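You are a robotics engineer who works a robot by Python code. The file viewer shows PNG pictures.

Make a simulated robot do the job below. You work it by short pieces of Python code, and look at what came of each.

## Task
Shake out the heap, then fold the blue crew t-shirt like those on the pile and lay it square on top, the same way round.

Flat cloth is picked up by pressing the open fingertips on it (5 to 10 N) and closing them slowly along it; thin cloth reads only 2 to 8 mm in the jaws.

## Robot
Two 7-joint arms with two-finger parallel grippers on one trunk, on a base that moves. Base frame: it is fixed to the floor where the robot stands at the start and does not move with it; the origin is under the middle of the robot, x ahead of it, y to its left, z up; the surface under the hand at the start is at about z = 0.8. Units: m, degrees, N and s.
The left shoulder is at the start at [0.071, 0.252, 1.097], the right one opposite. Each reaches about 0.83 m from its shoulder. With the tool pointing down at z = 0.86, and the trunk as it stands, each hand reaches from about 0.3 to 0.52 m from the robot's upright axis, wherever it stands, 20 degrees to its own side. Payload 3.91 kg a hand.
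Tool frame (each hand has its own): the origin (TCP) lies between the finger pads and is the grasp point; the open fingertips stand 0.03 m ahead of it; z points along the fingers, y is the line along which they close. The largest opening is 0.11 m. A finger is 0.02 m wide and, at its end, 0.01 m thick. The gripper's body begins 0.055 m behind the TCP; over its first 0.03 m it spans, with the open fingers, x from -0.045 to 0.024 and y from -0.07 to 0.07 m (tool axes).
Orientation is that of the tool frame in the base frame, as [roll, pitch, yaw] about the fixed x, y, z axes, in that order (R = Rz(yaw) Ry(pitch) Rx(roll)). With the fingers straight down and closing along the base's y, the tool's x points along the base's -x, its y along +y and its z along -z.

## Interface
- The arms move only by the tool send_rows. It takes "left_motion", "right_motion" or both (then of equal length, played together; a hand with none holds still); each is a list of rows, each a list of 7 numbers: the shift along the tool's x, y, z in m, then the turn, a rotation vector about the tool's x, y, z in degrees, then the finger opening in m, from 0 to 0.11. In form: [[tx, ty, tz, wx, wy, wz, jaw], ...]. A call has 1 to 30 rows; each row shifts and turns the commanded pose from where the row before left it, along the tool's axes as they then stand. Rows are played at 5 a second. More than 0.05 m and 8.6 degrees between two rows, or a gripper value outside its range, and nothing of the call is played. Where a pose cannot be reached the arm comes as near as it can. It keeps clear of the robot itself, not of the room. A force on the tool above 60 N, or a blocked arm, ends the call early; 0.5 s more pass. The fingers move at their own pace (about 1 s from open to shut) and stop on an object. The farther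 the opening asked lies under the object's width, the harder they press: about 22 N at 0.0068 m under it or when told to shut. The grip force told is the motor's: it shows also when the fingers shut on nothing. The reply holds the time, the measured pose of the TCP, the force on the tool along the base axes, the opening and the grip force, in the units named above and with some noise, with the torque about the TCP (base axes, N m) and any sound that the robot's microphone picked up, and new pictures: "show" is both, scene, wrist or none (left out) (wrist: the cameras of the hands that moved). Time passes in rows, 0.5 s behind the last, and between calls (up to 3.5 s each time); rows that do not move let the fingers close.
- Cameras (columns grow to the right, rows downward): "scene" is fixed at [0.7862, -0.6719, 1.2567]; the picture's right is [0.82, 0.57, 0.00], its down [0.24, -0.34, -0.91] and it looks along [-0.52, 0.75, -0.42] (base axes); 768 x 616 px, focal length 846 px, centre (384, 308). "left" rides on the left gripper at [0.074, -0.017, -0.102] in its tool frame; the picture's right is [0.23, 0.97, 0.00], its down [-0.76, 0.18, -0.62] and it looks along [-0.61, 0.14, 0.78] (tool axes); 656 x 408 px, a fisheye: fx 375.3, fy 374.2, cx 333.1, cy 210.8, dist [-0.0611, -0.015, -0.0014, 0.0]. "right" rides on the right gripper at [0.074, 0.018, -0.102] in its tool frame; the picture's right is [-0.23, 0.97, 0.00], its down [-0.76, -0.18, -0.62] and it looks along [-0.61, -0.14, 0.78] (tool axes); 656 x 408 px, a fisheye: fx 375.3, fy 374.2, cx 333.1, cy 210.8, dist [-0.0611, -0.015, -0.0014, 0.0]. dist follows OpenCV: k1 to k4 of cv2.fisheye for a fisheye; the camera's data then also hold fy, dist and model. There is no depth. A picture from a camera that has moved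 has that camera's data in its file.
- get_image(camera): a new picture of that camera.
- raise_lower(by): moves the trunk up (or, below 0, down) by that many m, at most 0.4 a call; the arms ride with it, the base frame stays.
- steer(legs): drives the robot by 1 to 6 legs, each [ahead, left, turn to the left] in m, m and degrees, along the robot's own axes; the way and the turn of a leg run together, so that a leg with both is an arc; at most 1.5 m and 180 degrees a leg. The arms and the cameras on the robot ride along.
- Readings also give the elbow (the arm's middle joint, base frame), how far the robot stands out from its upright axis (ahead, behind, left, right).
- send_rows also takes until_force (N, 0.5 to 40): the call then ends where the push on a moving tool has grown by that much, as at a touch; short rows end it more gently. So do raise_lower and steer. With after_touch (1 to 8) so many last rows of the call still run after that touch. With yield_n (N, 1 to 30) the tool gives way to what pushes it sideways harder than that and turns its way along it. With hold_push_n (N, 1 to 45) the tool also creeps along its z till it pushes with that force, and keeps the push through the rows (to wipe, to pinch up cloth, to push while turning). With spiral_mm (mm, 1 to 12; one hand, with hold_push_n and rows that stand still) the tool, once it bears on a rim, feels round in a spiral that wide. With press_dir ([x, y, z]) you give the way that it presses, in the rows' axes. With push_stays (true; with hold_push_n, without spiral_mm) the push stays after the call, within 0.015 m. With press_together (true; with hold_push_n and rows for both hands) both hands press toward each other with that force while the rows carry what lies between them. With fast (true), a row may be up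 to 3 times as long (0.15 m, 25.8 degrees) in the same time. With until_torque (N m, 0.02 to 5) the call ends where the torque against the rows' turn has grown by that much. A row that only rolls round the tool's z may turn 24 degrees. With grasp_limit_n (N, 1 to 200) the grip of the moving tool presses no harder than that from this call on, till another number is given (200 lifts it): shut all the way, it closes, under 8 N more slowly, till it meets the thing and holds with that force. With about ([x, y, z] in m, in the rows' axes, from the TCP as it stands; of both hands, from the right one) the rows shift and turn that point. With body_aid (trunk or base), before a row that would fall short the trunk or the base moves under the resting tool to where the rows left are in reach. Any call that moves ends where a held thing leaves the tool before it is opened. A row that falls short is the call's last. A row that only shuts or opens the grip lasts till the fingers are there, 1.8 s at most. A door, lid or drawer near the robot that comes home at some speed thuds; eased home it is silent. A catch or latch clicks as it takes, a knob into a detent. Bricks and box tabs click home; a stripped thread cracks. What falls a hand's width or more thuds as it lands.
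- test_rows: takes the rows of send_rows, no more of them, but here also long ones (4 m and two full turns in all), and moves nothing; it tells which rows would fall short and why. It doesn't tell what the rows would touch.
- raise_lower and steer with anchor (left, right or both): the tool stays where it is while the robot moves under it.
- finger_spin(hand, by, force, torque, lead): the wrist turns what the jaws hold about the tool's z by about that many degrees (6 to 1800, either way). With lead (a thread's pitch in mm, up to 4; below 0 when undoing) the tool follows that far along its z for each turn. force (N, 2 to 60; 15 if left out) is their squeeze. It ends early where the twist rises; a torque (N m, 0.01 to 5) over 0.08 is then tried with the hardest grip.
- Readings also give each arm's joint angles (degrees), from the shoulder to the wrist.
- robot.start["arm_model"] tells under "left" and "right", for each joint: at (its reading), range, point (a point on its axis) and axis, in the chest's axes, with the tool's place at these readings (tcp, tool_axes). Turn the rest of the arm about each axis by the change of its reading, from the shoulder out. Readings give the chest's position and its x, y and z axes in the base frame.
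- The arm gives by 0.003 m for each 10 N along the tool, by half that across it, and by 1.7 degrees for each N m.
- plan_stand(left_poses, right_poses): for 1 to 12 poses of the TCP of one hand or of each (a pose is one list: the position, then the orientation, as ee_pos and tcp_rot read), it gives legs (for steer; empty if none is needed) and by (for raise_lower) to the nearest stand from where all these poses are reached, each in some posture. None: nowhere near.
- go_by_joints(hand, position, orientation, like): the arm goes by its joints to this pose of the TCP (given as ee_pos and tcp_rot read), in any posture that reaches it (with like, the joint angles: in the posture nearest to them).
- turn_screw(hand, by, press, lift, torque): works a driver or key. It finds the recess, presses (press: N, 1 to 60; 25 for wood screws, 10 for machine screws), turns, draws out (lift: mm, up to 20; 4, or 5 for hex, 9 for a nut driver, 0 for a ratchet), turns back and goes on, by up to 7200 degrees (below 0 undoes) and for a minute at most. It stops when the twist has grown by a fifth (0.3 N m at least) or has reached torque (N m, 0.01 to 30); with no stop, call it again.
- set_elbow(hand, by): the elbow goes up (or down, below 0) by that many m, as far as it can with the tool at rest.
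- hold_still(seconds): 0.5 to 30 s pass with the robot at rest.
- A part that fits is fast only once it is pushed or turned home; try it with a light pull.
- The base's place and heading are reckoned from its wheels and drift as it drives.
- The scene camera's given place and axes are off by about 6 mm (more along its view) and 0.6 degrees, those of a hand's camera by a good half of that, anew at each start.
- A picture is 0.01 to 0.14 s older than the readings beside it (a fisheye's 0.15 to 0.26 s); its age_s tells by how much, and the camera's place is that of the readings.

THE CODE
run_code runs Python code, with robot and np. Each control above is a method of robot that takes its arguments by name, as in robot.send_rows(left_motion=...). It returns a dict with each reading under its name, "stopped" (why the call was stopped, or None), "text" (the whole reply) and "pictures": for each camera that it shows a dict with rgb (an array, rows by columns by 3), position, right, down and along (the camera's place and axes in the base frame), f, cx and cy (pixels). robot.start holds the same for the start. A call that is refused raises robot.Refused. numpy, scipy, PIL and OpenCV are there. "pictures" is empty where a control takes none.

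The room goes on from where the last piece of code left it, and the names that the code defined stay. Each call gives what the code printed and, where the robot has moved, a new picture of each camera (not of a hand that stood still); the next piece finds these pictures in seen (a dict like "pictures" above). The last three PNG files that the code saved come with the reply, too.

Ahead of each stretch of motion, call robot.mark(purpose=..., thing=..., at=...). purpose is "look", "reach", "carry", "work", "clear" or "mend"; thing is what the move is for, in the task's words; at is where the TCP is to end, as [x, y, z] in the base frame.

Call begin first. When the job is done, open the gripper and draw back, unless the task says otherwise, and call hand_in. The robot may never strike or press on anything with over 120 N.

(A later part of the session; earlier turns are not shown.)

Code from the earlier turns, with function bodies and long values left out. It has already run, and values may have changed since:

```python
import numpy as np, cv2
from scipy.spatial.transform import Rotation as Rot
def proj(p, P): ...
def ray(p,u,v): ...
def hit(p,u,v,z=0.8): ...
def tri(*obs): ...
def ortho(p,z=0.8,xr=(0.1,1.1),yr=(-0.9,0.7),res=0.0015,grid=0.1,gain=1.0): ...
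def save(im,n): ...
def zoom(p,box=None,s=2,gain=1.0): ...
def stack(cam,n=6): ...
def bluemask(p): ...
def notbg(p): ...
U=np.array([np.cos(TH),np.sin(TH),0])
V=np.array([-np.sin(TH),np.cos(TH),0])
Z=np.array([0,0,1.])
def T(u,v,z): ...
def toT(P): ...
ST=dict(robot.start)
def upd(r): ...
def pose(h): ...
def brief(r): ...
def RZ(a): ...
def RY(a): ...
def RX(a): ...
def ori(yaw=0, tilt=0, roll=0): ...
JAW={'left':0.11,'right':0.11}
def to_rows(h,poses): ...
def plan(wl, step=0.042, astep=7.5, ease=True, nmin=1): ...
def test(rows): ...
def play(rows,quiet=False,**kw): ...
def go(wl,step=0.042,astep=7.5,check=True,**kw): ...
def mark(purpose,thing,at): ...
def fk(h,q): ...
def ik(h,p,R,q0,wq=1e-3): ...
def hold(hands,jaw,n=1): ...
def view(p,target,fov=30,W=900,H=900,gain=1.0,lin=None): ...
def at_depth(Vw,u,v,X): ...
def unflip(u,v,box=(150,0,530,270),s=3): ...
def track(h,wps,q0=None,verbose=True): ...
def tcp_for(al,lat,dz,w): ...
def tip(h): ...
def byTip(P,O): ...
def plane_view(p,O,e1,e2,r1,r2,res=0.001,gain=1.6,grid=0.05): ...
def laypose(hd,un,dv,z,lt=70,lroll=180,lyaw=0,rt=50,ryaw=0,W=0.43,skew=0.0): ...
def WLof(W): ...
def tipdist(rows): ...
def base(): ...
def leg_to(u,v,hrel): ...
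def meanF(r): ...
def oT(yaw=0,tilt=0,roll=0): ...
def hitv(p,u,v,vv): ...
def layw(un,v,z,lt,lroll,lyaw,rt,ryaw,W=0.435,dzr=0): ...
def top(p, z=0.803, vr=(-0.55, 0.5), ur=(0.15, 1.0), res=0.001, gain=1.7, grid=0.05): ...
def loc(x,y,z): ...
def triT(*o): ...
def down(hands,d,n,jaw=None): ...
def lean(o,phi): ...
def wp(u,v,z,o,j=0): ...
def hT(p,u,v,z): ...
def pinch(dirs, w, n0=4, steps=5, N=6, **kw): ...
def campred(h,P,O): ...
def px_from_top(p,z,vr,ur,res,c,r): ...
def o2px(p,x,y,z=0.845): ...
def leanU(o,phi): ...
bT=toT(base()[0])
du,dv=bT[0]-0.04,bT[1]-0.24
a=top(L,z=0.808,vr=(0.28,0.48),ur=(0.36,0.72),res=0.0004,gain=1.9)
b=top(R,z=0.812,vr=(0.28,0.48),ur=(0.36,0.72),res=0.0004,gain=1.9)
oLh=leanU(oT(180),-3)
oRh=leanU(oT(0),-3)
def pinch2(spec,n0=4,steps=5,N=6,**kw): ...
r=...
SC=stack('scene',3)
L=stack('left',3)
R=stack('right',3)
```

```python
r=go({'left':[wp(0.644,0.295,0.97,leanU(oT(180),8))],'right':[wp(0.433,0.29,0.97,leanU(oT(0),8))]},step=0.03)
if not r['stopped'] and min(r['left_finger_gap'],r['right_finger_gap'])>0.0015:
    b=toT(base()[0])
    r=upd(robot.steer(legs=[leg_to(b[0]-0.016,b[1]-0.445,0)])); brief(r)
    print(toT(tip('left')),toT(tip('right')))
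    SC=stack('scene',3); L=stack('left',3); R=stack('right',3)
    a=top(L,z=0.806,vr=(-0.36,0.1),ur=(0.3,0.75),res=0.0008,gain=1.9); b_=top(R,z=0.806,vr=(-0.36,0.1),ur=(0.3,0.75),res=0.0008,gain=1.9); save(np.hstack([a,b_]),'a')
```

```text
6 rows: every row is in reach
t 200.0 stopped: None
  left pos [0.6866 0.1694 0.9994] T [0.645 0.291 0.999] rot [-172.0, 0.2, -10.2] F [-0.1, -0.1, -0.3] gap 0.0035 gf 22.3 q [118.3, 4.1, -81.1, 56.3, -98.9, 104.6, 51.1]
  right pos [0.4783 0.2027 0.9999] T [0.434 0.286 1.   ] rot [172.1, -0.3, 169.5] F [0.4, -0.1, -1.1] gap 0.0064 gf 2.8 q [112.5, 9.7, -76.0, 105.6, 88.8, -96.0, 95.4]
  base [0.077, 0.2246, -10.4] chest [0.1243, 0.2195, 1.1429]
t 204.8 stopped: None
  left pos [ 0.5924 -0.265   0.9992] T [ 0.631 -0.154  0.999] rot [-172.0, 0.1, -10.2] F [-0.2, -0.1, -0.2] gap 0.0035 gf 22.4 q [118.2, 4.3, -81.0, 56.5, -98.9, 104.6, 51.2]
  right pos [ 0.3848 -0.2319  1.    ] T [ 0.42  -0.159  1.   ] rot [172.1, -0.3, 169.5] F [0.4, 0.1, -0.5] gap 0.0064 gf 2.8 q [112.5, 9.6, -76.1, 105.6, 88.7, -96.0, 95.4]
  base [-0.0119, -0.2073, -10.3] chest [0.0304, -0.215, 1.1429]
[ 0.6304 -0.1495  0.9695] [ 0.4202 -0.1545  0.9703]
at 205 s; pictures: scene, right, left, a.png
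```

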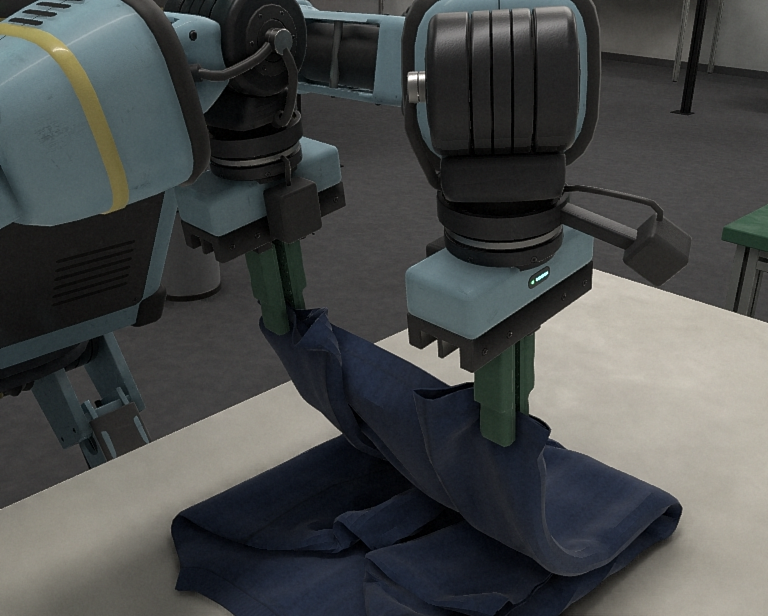

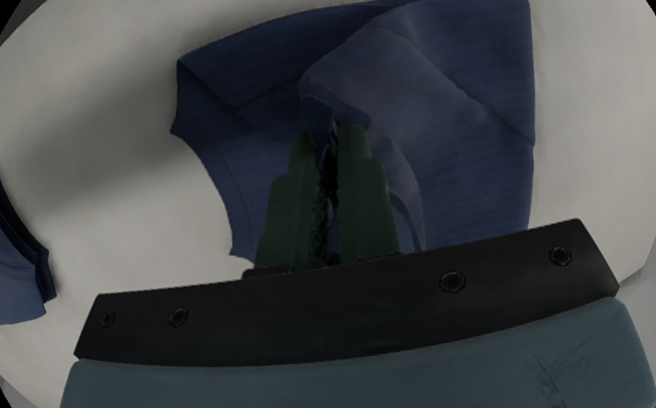

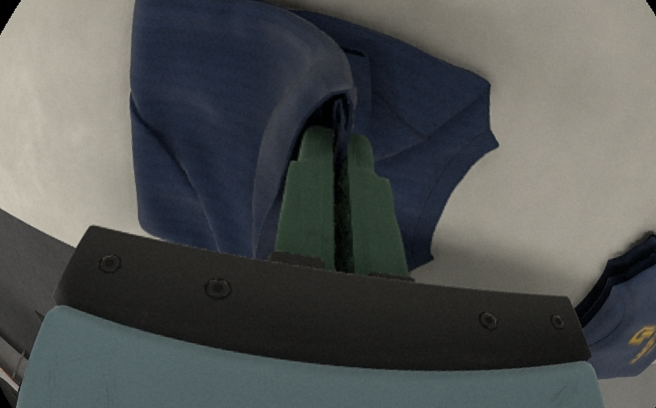

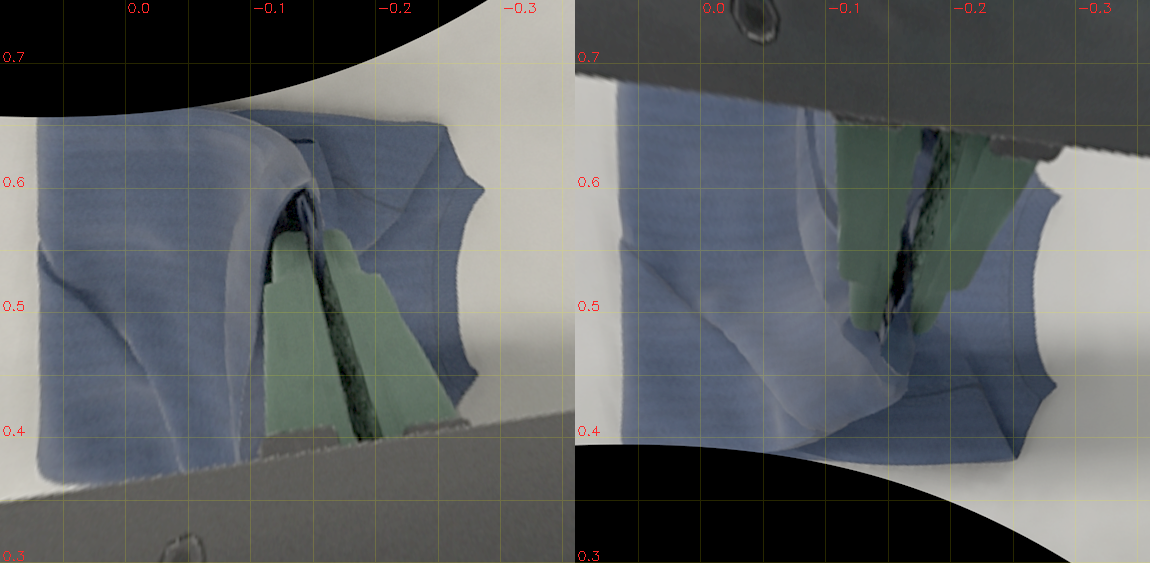

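```python
def hitu(p,u,v,uu):
    d=ray(p,u,v); return np.round(toT(p['position']+d*(uu-p['position']@U)/(d@U)),3)
print('fold far end',hitu(SC,682,508,0.665),hitu(SC,678,530,0.665))
for z in(0.815,0.825): print(hT(L,131,95,z),hT(R,535,140,z))
print('tips',hT(L,499,146,0.803),hT(L,434,259,0.803),hT(R,170,132,0.803),hT(R,230,254,0.803),'corners',hT(L,490,83,0.808),hT(R,178,60,0.808))
oL2=leanU(oT(180),22); oR2=leanU(oT(0),22)
WL={'left':[wp(0.627,-0.195,0.915,leanU(oT(180),15)),wp(0.623,-0.219,0.865,leanU(oT(180),20)),wp(0.622,-0.226,0.832,oL2)],
    'right':[wp(0.417,-0.195,0.915,leanU(oT(0),15)),wp(0.413,-0.217,0.865,leanU(oT(0),20)),wp(0.412,-0.222,0.832,oR2)]}
r=go(WL,step=0.022)
SC=stack('scene',3); L=stack('left',3); R=stack('right',3)
a=top(L,z=0.81,vr=(-0.36,0.1),ur=(0.3,0.75),res=0.0008,gain=1.9); b_=top(R,z=0.81,vr=(-0.36,0.1),ur=(0.3,0.75),res=0.0008,gain=1.9); save(np.hstack([a,b_]),'a')
```

```text
fold far end [0.665 0.058 0.814] [0.665 0.057 0.791]
[0.558 0.061 0.815] [0.546 0.059 0.815]
[0.563 0.054 0.825] [0.54  0.051 0.825]
tips [ 0.597 -0.29   0.803] [ 0.448 -0.285  0.803] [ 0.443 -0.286  0.803] [ 0.596 -0.289  0.803] corners [ 0.65  -0.256  0.808] [ 0.383 -0.252  0.808]
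10 rows: left hand would fall short: row 7, 8, 9, 10 (row 7: the arm would meet the robot's body; short by 0.01 m and 1.0 degrees; no clear posture reaches the last pose from here; it does with the base 0.0 m ahead and -0.1 to the left and the trunk moved by -0.15; it does with the tool turned by [-24.0, -16.0, -8.0] degrees about the base axes; with body_aid the robot looks for a place from which the rows are in reach)
Traceback (most recent call last):
  File "code72", line 10, in <module>
    r=go(WL,step=0.022)
  File "code6", line 63, in go
    if check and not test(rows): raise RuntimeError('not in reach')
                                 ^^^^^^^^^^^^^^^^^^^^^^^^^^^^^^^^^^
RuntimeError: not in reach
at 205 s; pictures: scene
```

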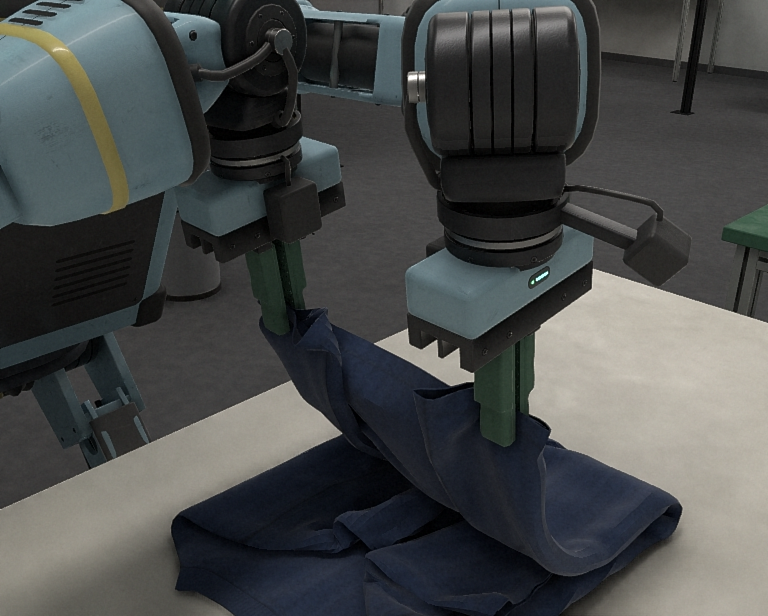

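```python
oL2=leanU(oT(180),12); oR2=leanU(oT(0),18)
WL={'left':[wp(0.627,-0.195,0.915,leanU(oT(180),10)),wp(0.623,-0.221,0.865,leanU(oT(180),12)),wp(0.622,-0.228,0.83,oL2)],
    'right':[wp(0.417,-0.195,0.915,leanU(oT(0),13)),wp(0.413,-0.219,0.865,leanU(oT(0),17)),wp(0.412,-0.224,0.83,oR2)]}
r=go(WL,step=0.022)
SC=stack('scene',3); L=stack('left',3); R=stack('right',3)
a=top(L,z=0.81,vr=(-0.36,0.1),ur=(0.3,0.75),res=0.0008,gain=1.9); b_=top(R,z=0.81,vr=(-0.36,0.1),ur=(0.3,0.75),res=0.0008,gain=1.9); save(np.hstack([a,b_]),'a')
```

```text
9 rows: every row is in reach
t 207.2 stopped: None
  left pos [ 0.5695 -0.3434  0.8593] T [ 0.622 -0.235  0.859] rot [-167.9, 0.1, -10.5] F [-0.2, 0.0, -0.2] gap 0.0035 gf 21.7 q [107.3, -14.8, -89.3, 32.9, -105.8, 92.9, 48.1]
  right pos [ 0.3633 -0.3039  0.8579] T [ 0.412 -0.233  0.858] rot [162.2, -0.2, 169.7] F [0.1, 0.2, -0.1] gap 0.0064 gf 1.9 q [93.7, 29.6, -82.5, 118.7, 71.5, -78.0, 86.7]
  base [-0.0119, -0.2074, -10.3] chest [0.0304, -0.2151, 1.1434]
at 207 s; pictures: scene, right, left, a.png
```

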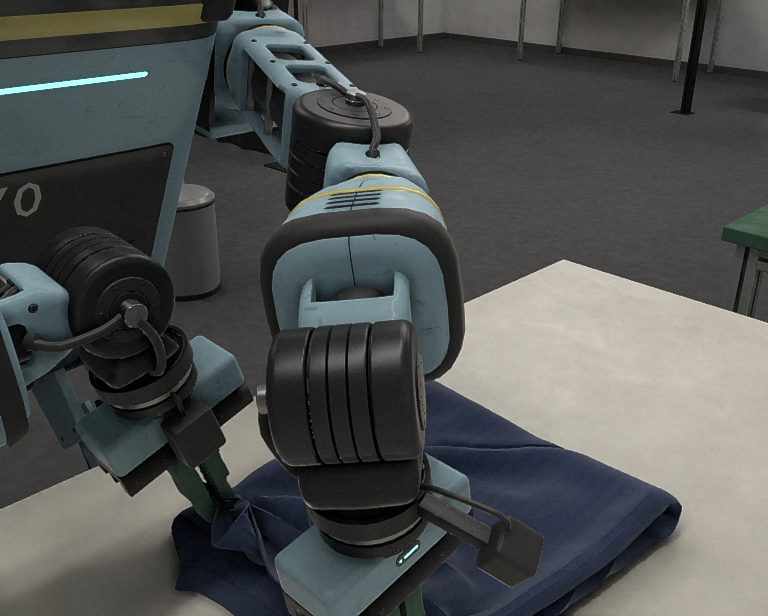

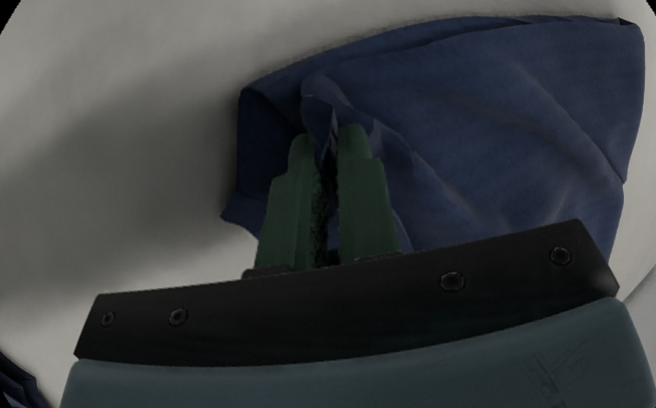

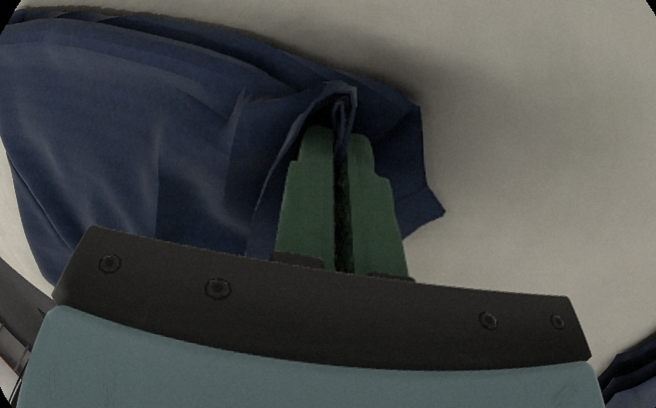

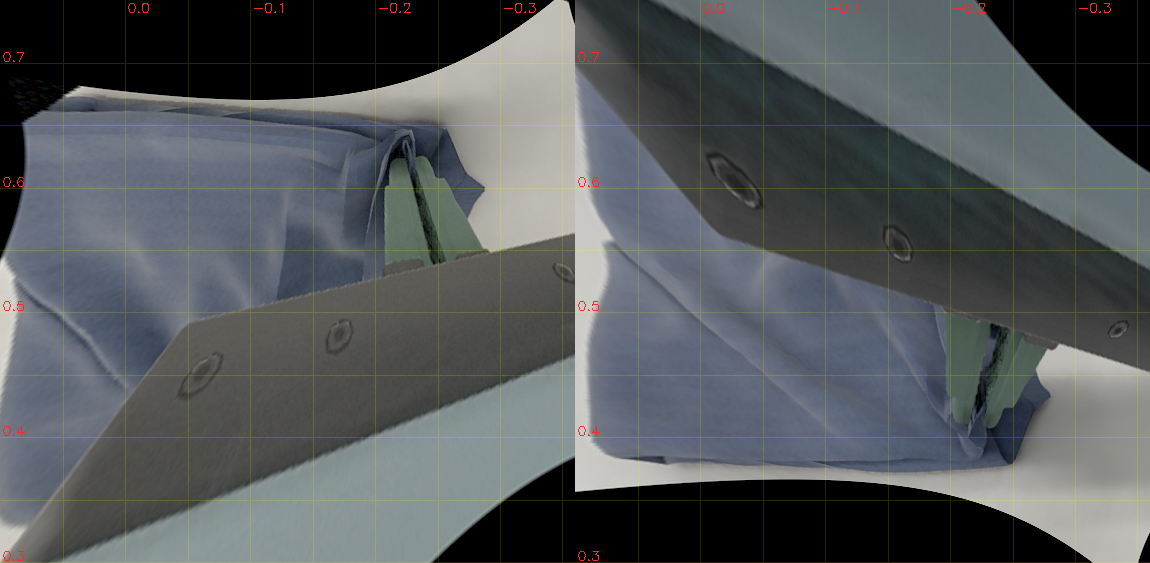

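```python
mark('clear','t-shirt: let go of the hem',T(0.41,-0.25,0.90))
r=play({h:[[0,0,0,0,0,0,0.026]] for h in('left','right')},quiet=True)
r=go({'left':[wp(0.623,-0.255,0.832,leanU(oT(180),4),0.03),wp(0.624,-0.268,0.85,oT(180),0.04),wp(0.626,-0.252,0.885,oT(180),0.065)],
      'right':[wp(0.411,-0.251,0.832,leanU(oT(0),8),0.03),wp(0.41,-0.264,0.85,oT(0),0.04),wp(0.409,-0.248,0.885,oT(0),0.065)]},step=0.016)
SC=stack('scene',3); L=stack('left',5); R=stack('right',5)
a=top(L,z=0.812,vr=(-0.32,-0.1),ur=(0.35,0.7),res=0.0004,gain=2.0); b_=top(R,z=0.812,vr=(-0.32,-0.1),ur=(0.35,0.7),res=0.0004,gain=2.0); save(np.hstack([a,b_]),'a')
save(zoom(SC,(150,420,450,616),3.5,2.0),'b')
```

```text
7 rows: every row is in reach
t 214.5 stopped: None
  left pos [ 0.57   -0.3603  0.9149] T [ 0.626 -0.251  0.915] rot [179.9, -0.3, -10.3] F [-0.1, -0.5, -0.1] gap 0.0653 gf 0.1 q [110.7, -7.9, -82.1, 44.2, -100.8, 91.3, 51.5]
  right pos [ 0.3578 -0.3172  0.9154] T [ 0.409 -0.247  0.915] rot [-179.6, 0.0, 169.4] F [-0.1, 0.0, -0.6] gap 0.065 gf 0.1 q [105.4, 21.7, -83.3, 116.9, 81.4, -97.3, 94.3]
  base [-0.0119, -0.2074, -10.3] chest [0.0307, -0.2152, 1.1431]
at 214 s; pictures: scene, right, left, a.png, b.png
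```

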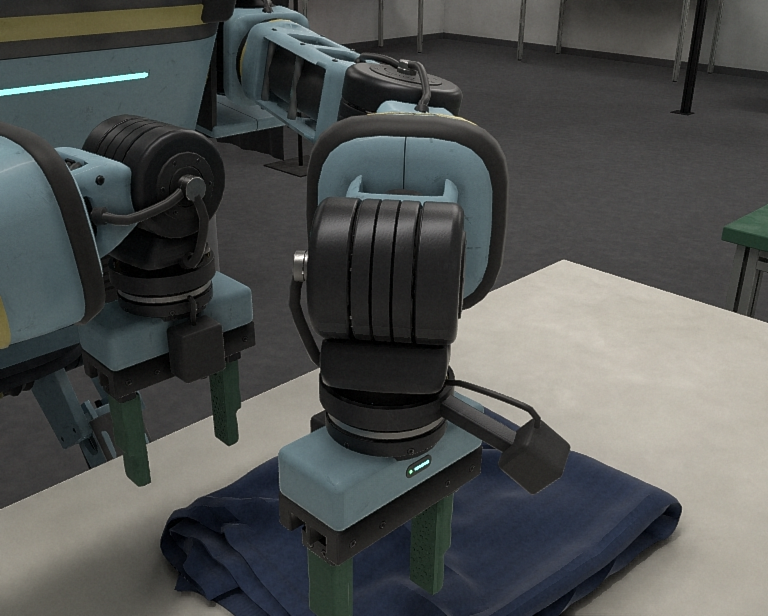

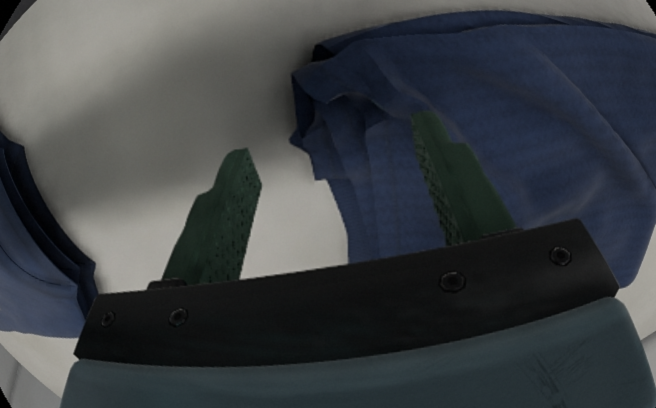

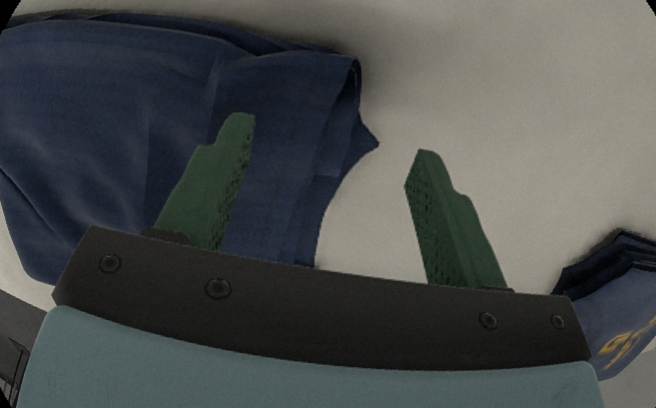

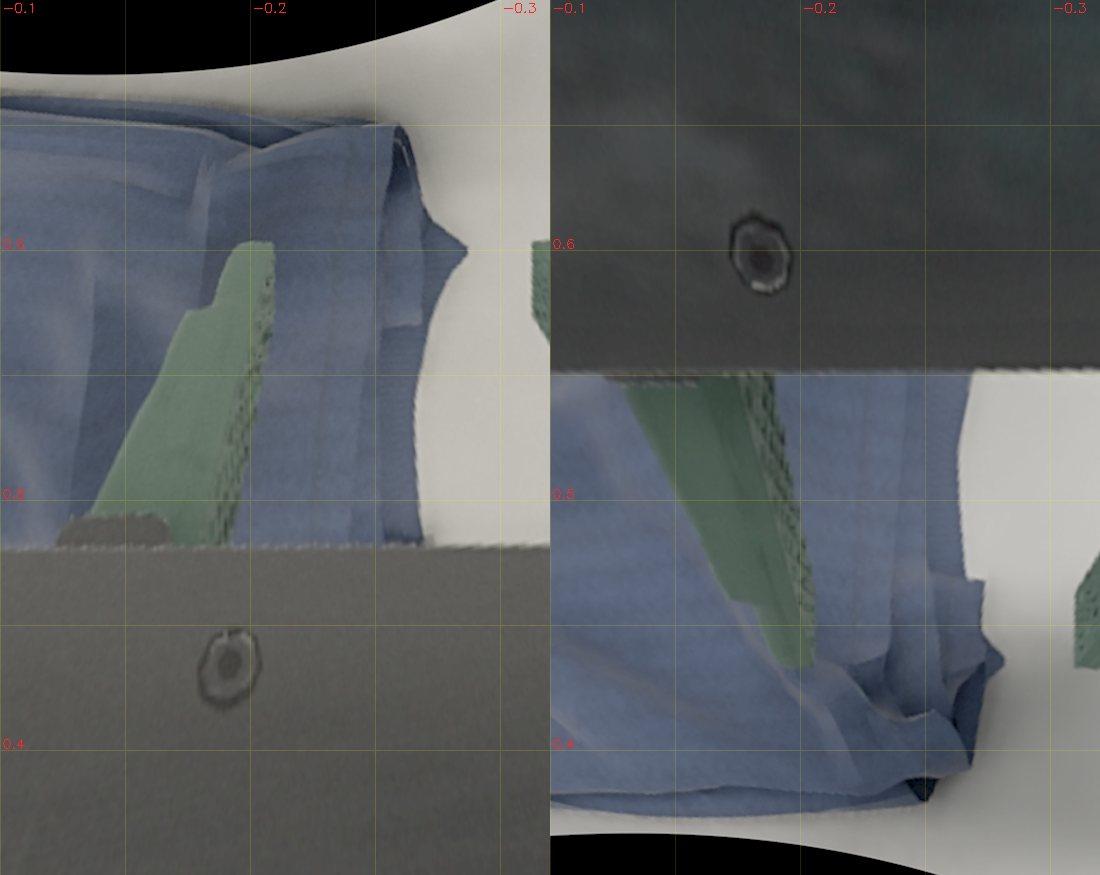

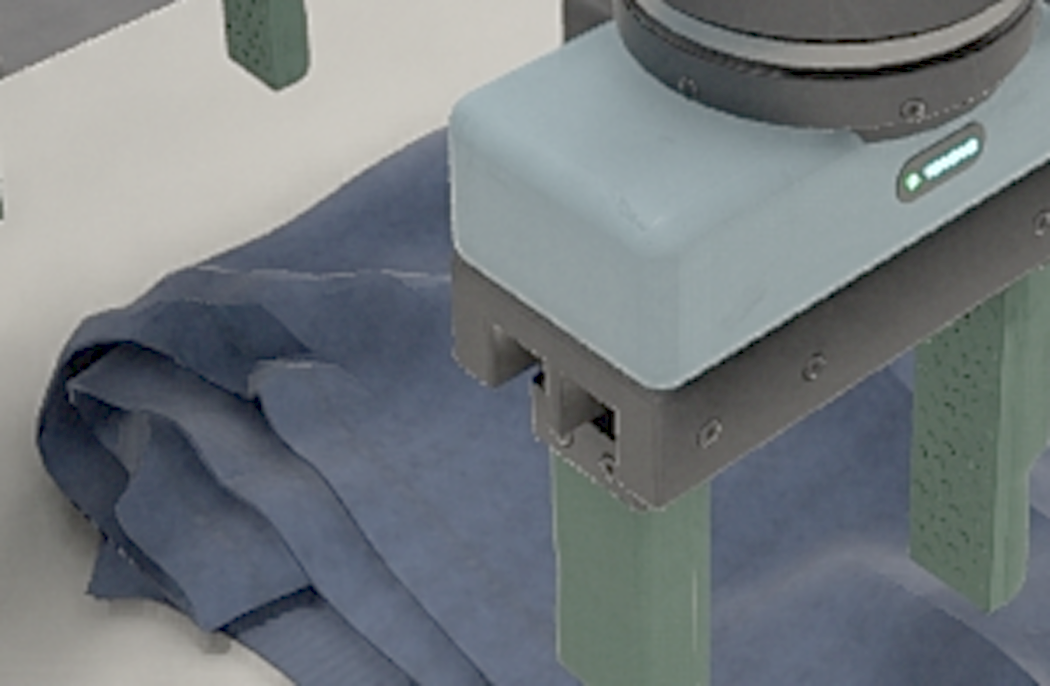

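```python
oLs=leanU(oT(180),8); oRs=leanU(oT(0),8)
mark('reach','folded t-shirt, at its shoulders',T(0.409,-0.257,0.838))
r=go({'left':[wp(0.626,-0.256,0.822,oLs,0.06)],'right':[wp(0.408,-0.255,0.822,oRs,0.06)]},step=0.025,quiet=True)
def downZ(hands,d,n): return {h:[[*map(float,pose(h)[1].inv().apply([0,0,-d/n])),0,0,0,JAW[h]]]*n for h in hands}
r=play(downZ(('left','right'),0.02,7),until_force=3)
L=stack('left',2); R=stack('right',2); save(np.hstack([zoom(L,(200,30,480,280),2.2,2.0),zoom(R,(200,30,480,280),2.2,2.0)]),'a')
r=pinch2({'left':(0.024*V,0.06),'right':(0.024*V,0.06)},steps=6)
L=stack('left',2); R=stack('right',2); save(np.hstack([zoom(L,(200,30,480,280),2.2,2.0),zoom(R,(200,30,480,280),2.2,2.0)]),'b')
```

```text
5 rows: left hand would fall short: row 4, 5 (row 4: the arm would meet the robot's body; short by 0.008 m and 1.0 degrees; the last pose is in reach with the trunk moved by -0.05 m; with body_aid the robot looks for a place from which the rows are in reach)
Traceback (most recent call last):
  File "code75", line 4, in <module>
    r=go({'left':[wp(0.626,-0.256,0.822,oLs,0.06)],'right':[wp(0.408,-0.255,0.822,oRs,0.06)]},step=0.025,quiet=True)
  File "code6", line 63, in go
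    if check and not test(rows): raise RuntimeError('not in reach')
                                 ^^^^^^^^^^^^^^^^^^^^^^^^^^^^^^^^^^
RuntimeError: not in reach
at 214 s; pictures: scene
```

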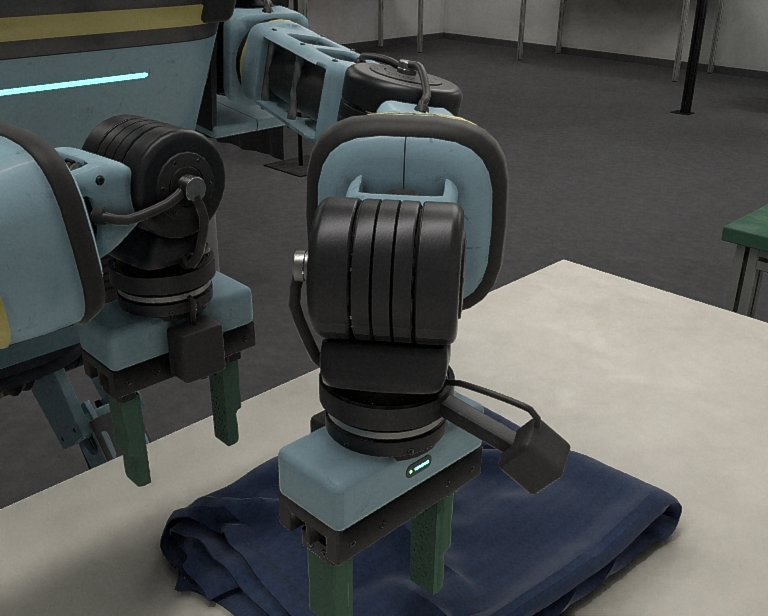

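```python
b=toT(base()[0])
r=upd(robot.steer(legs=[leg_to(b[0],b[1]-0.10,0)],anchor='both')); brief(r)
L=stack('left',3); R=stack('right',3)
print('far tip',hT(L,379,143,0.803),'near tip',hT(R,290,142,0.803))
a=top(L,z=0.812,vr=(-0.32,-0.18),ur=(0.35,0.7),res=0.0005,gain=2.0); b_=top(R,z=0.812,vr=(-0.32,-0.18),ur=(0.35,0.7),res=0.0005,gain=2.0); save(np.hstack([a,b_]),'a')
test(plan({'left':[wp(0.626,-0.256,0.805,oLs,0.06)],'right':[wp(0.408,-0.255,0.805,oRs,0.06)]}))
```

```text
t 217.2 stopped: None
  left pos [ 0.5709 -0.3597  0.9146] T [ 0.626 -0.251  0.915] rot [179.8, -0.2, -10.4] F [-0.1, 0.1, 0.2] gap 0.0653 gf 0.0 q [109.3, 10.6, -81.6, 64.4, -100.0, 92.7, 53.1]
  right pos [ 0.3583 -0.3175  0.9155] T [ 0.41  -0.248  0.916] rot [-179.9, -0.1, 169.4] F [0.1, -0.2, -0.5] gap 0.065 gf 0.2 q [105.5, 4.4, -83.7, 102.2, 79.9, -97.7, 96.7]
  base [-0.0317, -0.3062, -10.4] chest [0.0128, -0.3135, 1.1429]
far tip [ 0.597 -0.289  0.803] near tip [ 0.441 -0.283  0.803]
4 rows: every row is in reach
at 217 s; pictures: scene, a.png
```

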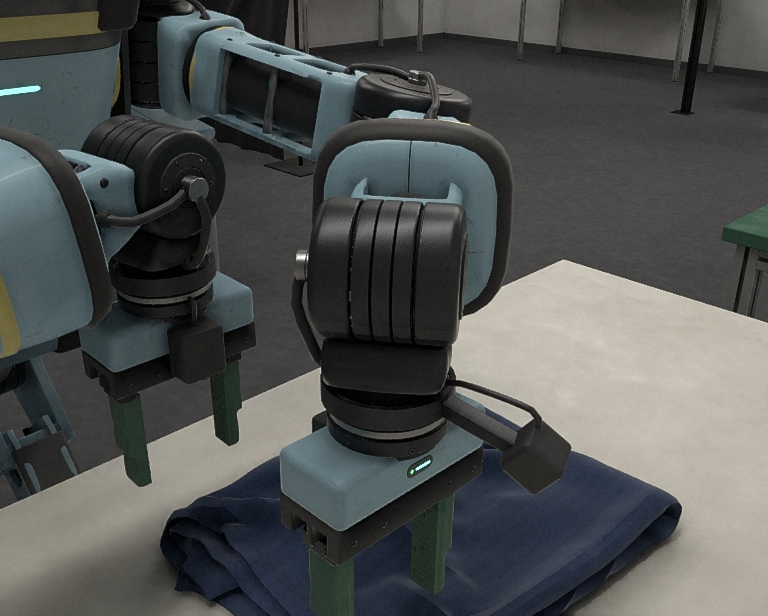

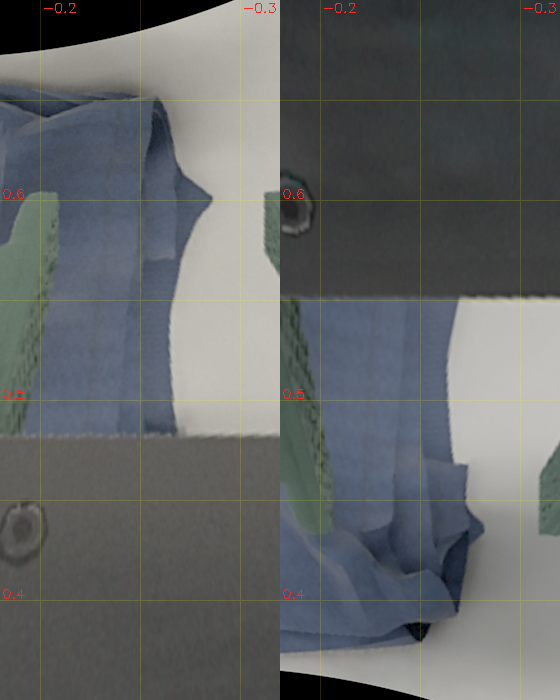

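```python
r=go({'left':[wp(0.626,-0.251,0.822,oLs,0.063)],'right':[wp(0.407,-0.25,0.822,oRs,0.063)]},step=0.025,quiet=True)
def downZ(hands,d,n): return {h:[[*map(float,pose(h)[1].inv().apply([0,0,-d/n])),0,0,0,JAW[h]]]*n for h in hands}
r=play(downZ(('left','right'),0.02,7),until_force=3,show='wrist')
save(np.hstack([zoom(r['pictures'][h],(200,30,480,280),2.2,2.0) for h in('left','right')]),'a')
r=pinch2({'left':(0.025*V,0.063),'right':(0.025*V,0.063)},steps=6)
L=stack('left',2); R=stack('right',2); save(np.hstack([zoom(L,(200,30,480,280),2.2,2.0),zoom(R,(200,30,480,280),2.2,2.0)]),'b')
```

```text
5 rows: every row is in reach
t 220.7 stopped: stopped in row 7 (left hand): the force on the tool changed by as much as was asked; the commanded pose now lies on the row's line, as far along as the tool got
  left pos [ 0.5693 -0.3645  0.8386] T [ 0.626 -0.256  0.839] rot [-172.1, 0.0, -10.3] F [-0.3, 0.1, 1.8] gap 0.0624 gf 0.2 q [104.8, 4.1, -88.0, 55.4, -105.6, 90.2, 52.1]
  right pos [ 0.3537 -0.3238  0.8368] T [ 0.406 -0.255  0.837] rot [171.8, -0.1, 169.6] F [0.0, 0.3, 0.0] gap 0.0618 gf 0.1 q [95.7, 10.5, -87.4, 105.1, 68.9, -85.8, 93.4]
  base [-0.0317, -0.3064, -10.4] chest [0.0124, -0.3139, 1.1429]
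t 223.2 stopped: None
  left pos [ 0.5731 -0.3412  0.8404] T [ 0.625 -0.232  0.84 ] rot [-171.9, -0.2, -10.5] F [-1.6, -1.3, 6.3] gap 0.007 gf 17.8 q [104.9, 8.2, -88.0, 59.6, -105.6, 90.4, 51.9]
  right pos [ 0.3585 -0.2992  0.8354] T [ 0.407 -0.23   0.835] rot [171.8, 0.2, 169.4] F [-0.1, -1.8, 5.0] gap 0.0064 gf 17.3 q [95.4, 6.1, -87.4, 101.0, 68.2, -86.0, 93.8]
  base [-0.0317, -0.3063, -10.4] chest [0.0115, -0.3142, 1.1431]
at 224 s; pictures: scene, right, left, a.png, b.png
```

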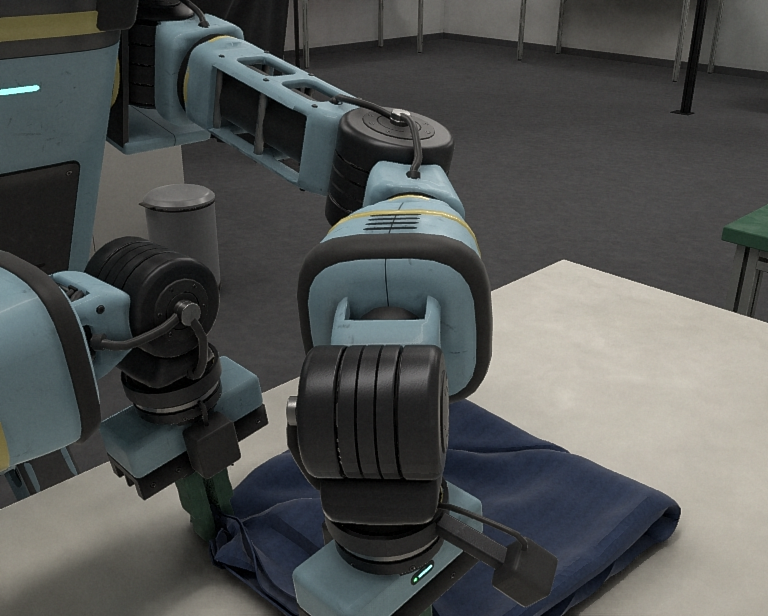

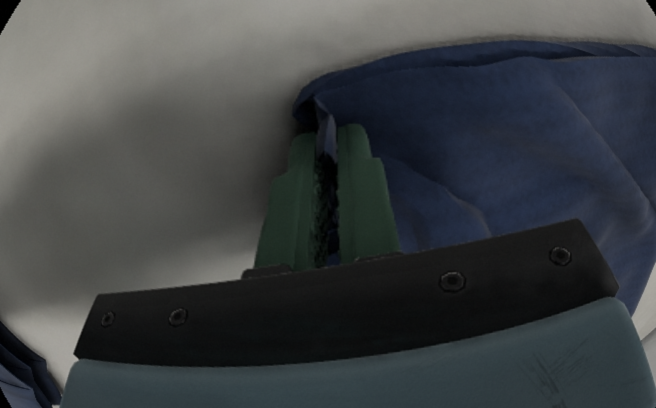

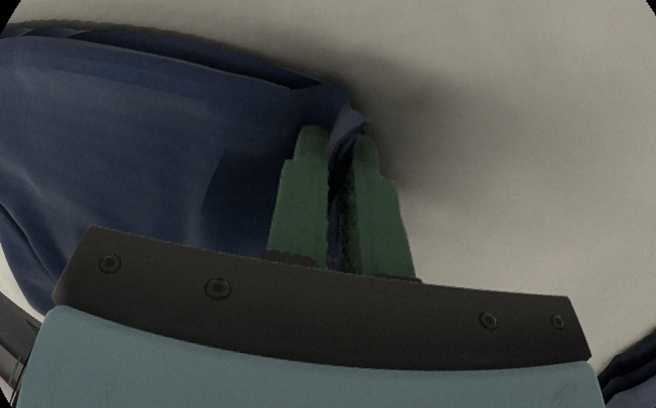

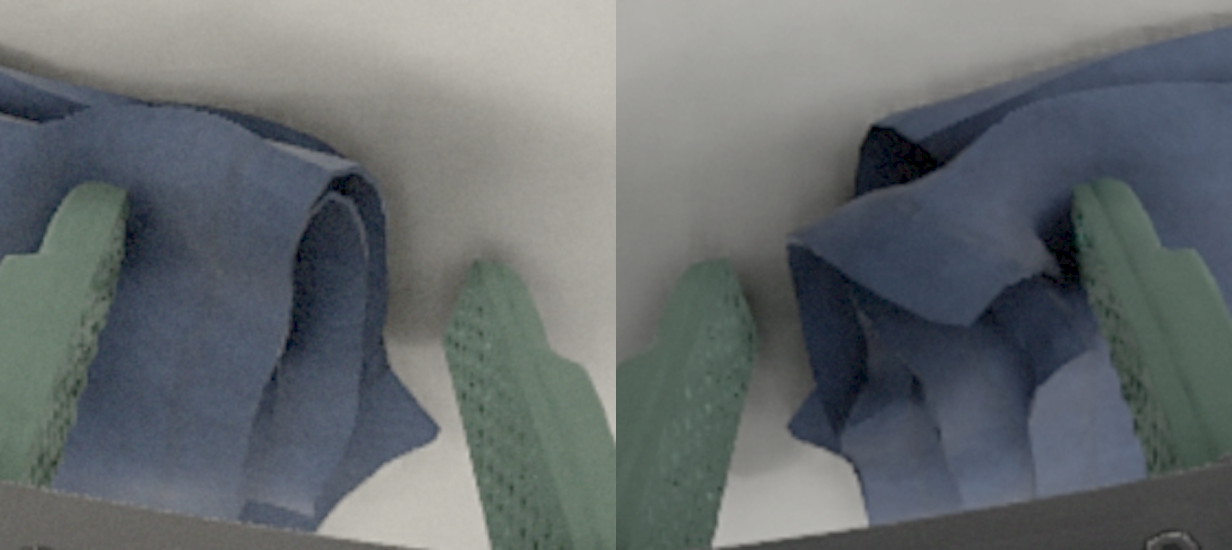

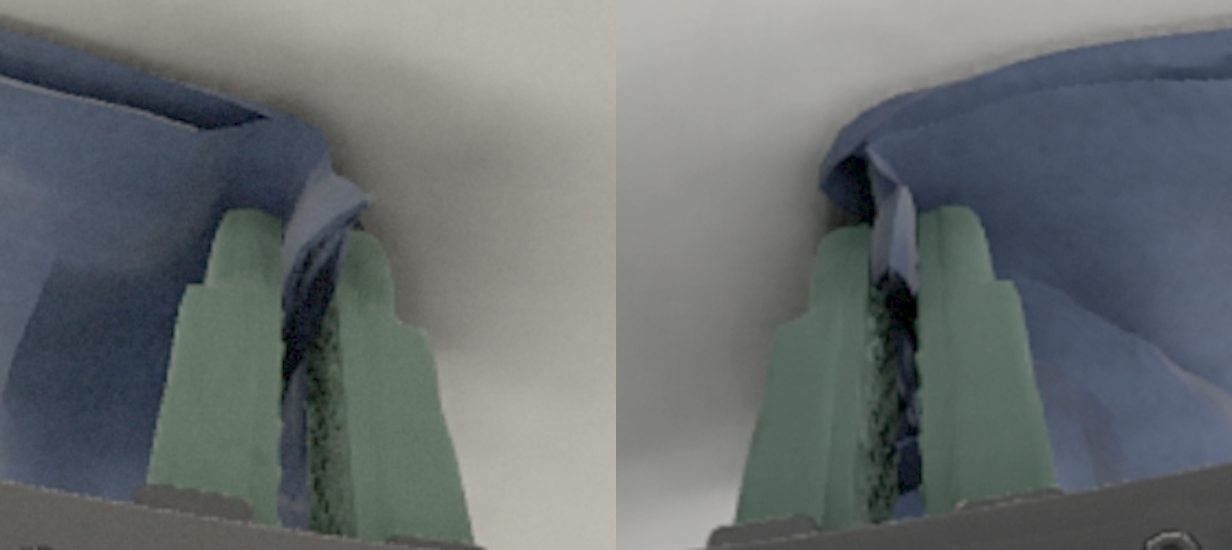

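```python
mark('carry','folded t-shirt: onto the pile',T(0.32,-0.56,0.90))
r=go({'left':[wp(0.626,-0.224,0.84,leanU(oT(180),6)),wp(0.626,-0.212,0.88,leanU(oT(180),3))],'right':[wp(0.406,-0.222,0.838,leanU(oT(0),6)),wp(0.406,-0.21,0.878,leanU(oT(0),3))]},step=0.025)
SC=stack('scene',3); L=stack('left',3); R=stack('right',3)
save(zoom(SC,(140,380,540,616),3,2.2),'a'); save(np.hstack([zoom(L,(160,20,500,280),1.8,2.0),zoom(R,(160,20,500,280),1.8,2.0)]),'b')
```

```text
5 rows: every row is in reach
t 225.0 stopped: None
  left pos [ 0.5783 -0.3218  0.9074] T [ 0.627 -0.212  0.907] rot [-176.9, 0.2, -10.5] F [-0.4, -0.1, -0.2] gap 0.0064 gf 16.0 q [109.3, 14.7, -83.1, 67.1, -100.6, 94.1, 51.6]
  right pos [ 0.3615 -0.2805  0.9059] T [ 0.406 -0.211  0.906] rot [177.3, -0.1, 169.6] F [0.6, 0.4, -0.7] gap 0.0061 gf 16.8 q [102.3, -0.6, -82.5, 97.5, 76.0, -96.5, 96.0]
  base [-0.0317, -0.3063, -10.4] chest [0.0128, -0.314, 1.143]
at 225 s; pictures: scene, right, left, a.png, b.png
```

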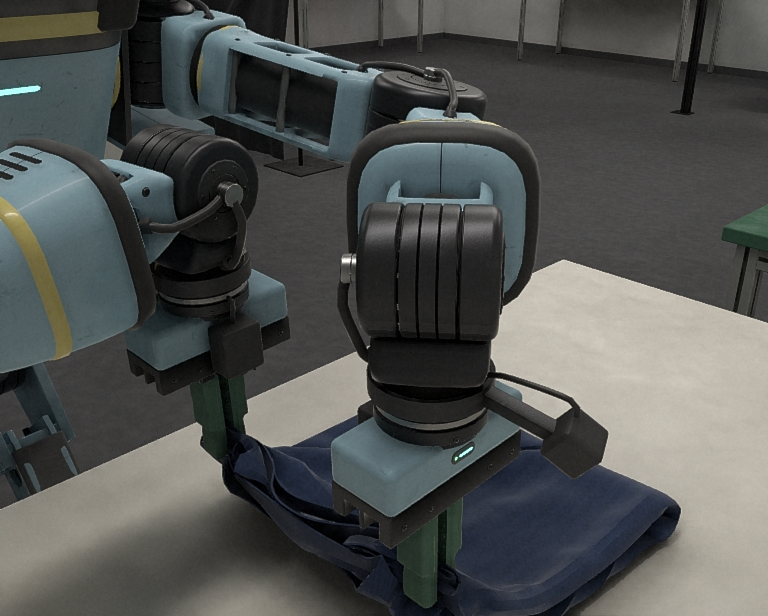

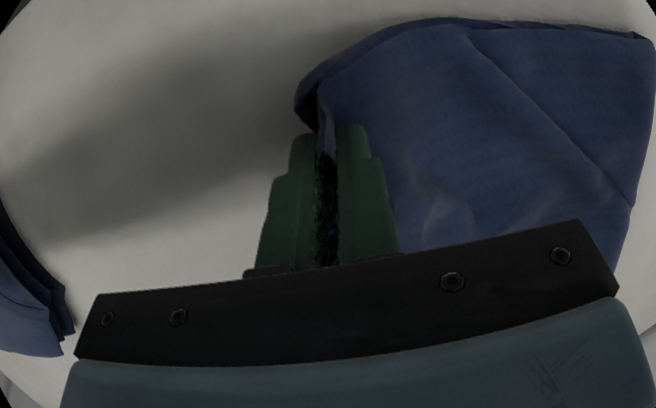

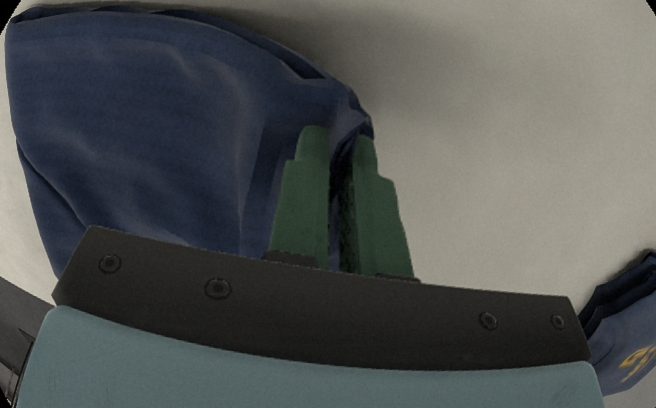

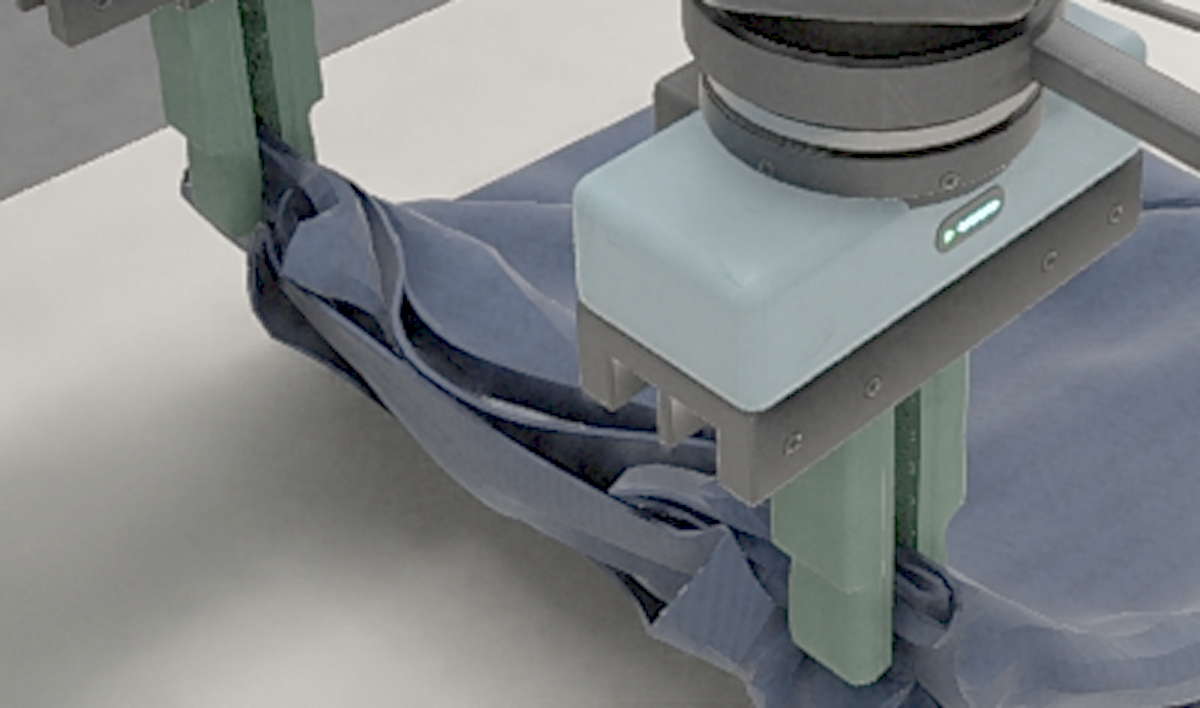

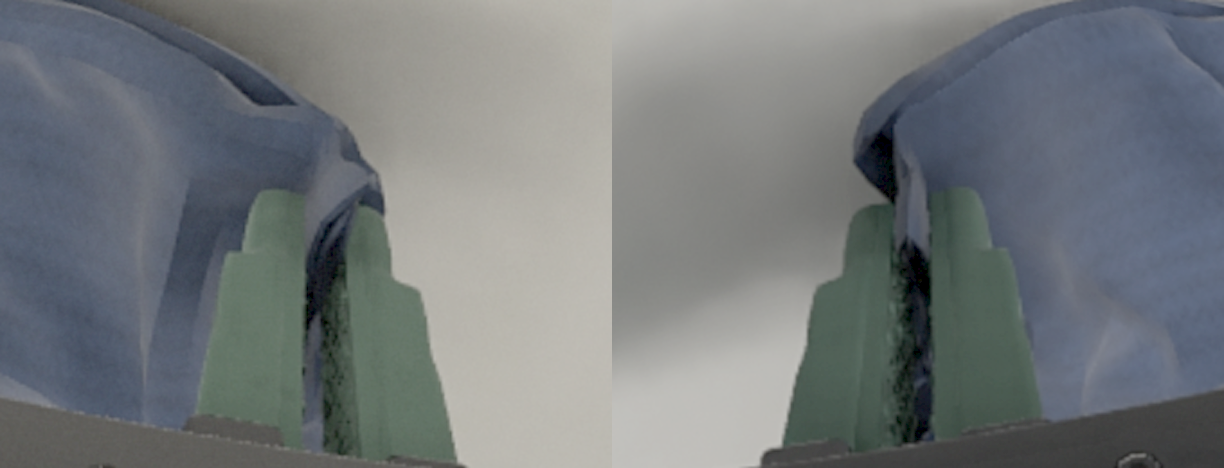

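```python
bT=toT(base()[0]); print(bT, ST['trunk travel left (down, up)'])
def pr(x,dv,z,pl,prr,tl=0):  # relative to the base
    oL=Rot.from_rotvec(V*np.radians(-tl))*leanU(oT(180),pl); oR=Rot.from_rotvec(V*np.radians(-tl))*leanU(oT(0),prr)
    return wp(bT[0]+x+0.22,bT[1]+dv,z,oL),wp(bT[0]+x,bT[1]+dv,z,oR)
for x,dv,pl,prr in((0.38,0.06,0,0),(0.37,0.03,-20,15),(0.37,0.03,-30,20),(0.36,0.0,-35,20)):
    W=[pr(0.385,0.13,1.05,pl/2,prr/2),pr(x,dv+0.03,1.15,pl,prr),pr(x,dv,1.20,pl,prr)]
    print(x,dv,pl,prr); test(plan(WLof(W)))
for x,dv,pl,prr in((0.37,0.12,-35,-15),(0.37,0.08,-35,-25),(0.37,0.16,-35,0),(0.39,0.10,-35,-30),(0.37,0.03,-40,-35)):
    print('end',x,dv,pl,prr); test(plan(WLof([pr(x,dv,0.885,pl,prr)])))
```

```text
[ 0.0241 -0.307   0.    ] [-0.398, 0.117]
0.38 0.06 0 0
10 rows: right hand would fall short: row 9, 10 (row 9: the arm would meet the robot's body; short by 0.014 m and 0.0 degrees; the last pose is in reach with the trunk moved by 0.05 m; with body_aid the robot looks for a place from which the rows are in reach)
0.37 0.03 -20 15
11 rows: every row is in reach
0.37 0.03 -30 20
11 rows: every row is in reach
0.36 0.0 -35 20
11 rows: every row is in reach
end 0.37 0.12 -35 -15
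7 rows: every row is in reach
end 0.37 0.08 -35 -25
7 rows: every row is in reach
end 0.37 0.16 -35 0
7 rows: every row is in reach
end 0.39 0.1 -35 -30
7 rows: right hand would fall short: row 6 (row 6: the arm would meet the robot's body; short by 0.003 m and 4.0 degrees; no clear posture reaches the last pose from here; it does with the base 0.071 m ahead and 0.071 to the left; it does with the tool turned by [12.0, 7.0, -5.0] degrees about the base axes; with body_aid the robot looks for a place from which the rows are in reach)
end 0.37 0.03 -40 -35
8 rows: every row is in reach
at 225 s; pictures: scene
```

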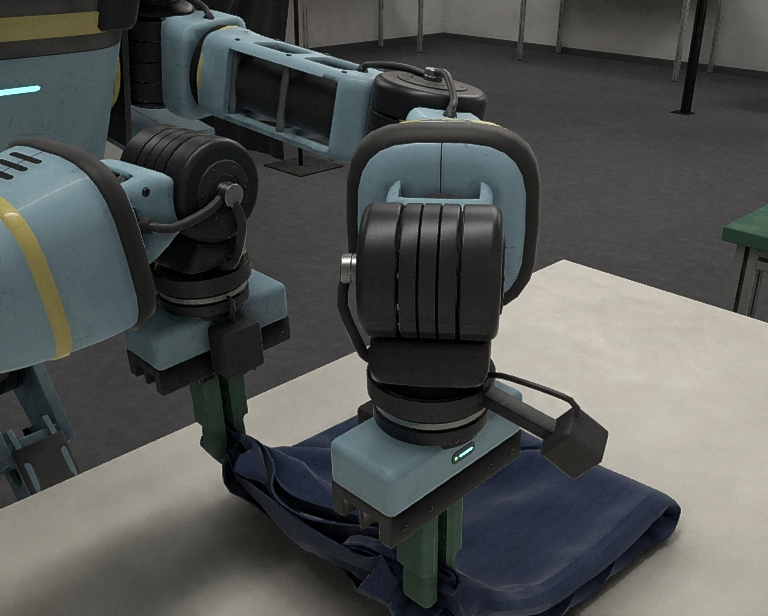

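```python
W=[pr(0.38,0.135,0.97,-3,2),pr(0.376,0.12,1.08,-12,6),pr(0.372,0.06,1.165,-22,11),pr(0.37,0.01,1.20,-27,14)]
r=go(WLof(W),step=0.032)
r=upd(robot.hold_still(seconds=1.0))
SC=stack('scene',2); L=stack('left',2); R=stack('right',2)
save(plane_view(SC,V*(bT[1]+0.01),U,Z,(0.3,0.72),(0.82,1.25),res=0.0005,gain=2.0),'a')
```

```text
14 rows: every row is in reach
t 228.5 stopped: None
  left pos [ 0.5529 -0.3883  1.2258] T [ 0.614 -0.282  1.226] rot [152.7, 0.0, -10.3] F [0.1, -0.6, -0.1] gap 0.0061 gf 16.4 q [133.2, 8.7, -65.4, 50.7, -74.8, 100.4, 51.5]
  right pos [ 0.3341 -0.3714  1.2286] T [ 0.396 -0.305  1.229] rot [166.2, -0.3, 169.7] F [0.6, 0.3, -0.9] gap 0.0061 gf 16.7 q [138.9, 15.7, -64.8, 97.8, 117.4, -101.8, 93.1]
  base [-0.0317, -0.3063, -10.4] chest [0.0128, -0.3138, 1.1431]
at 230 s; pictures: scene, right, left, a.png
```

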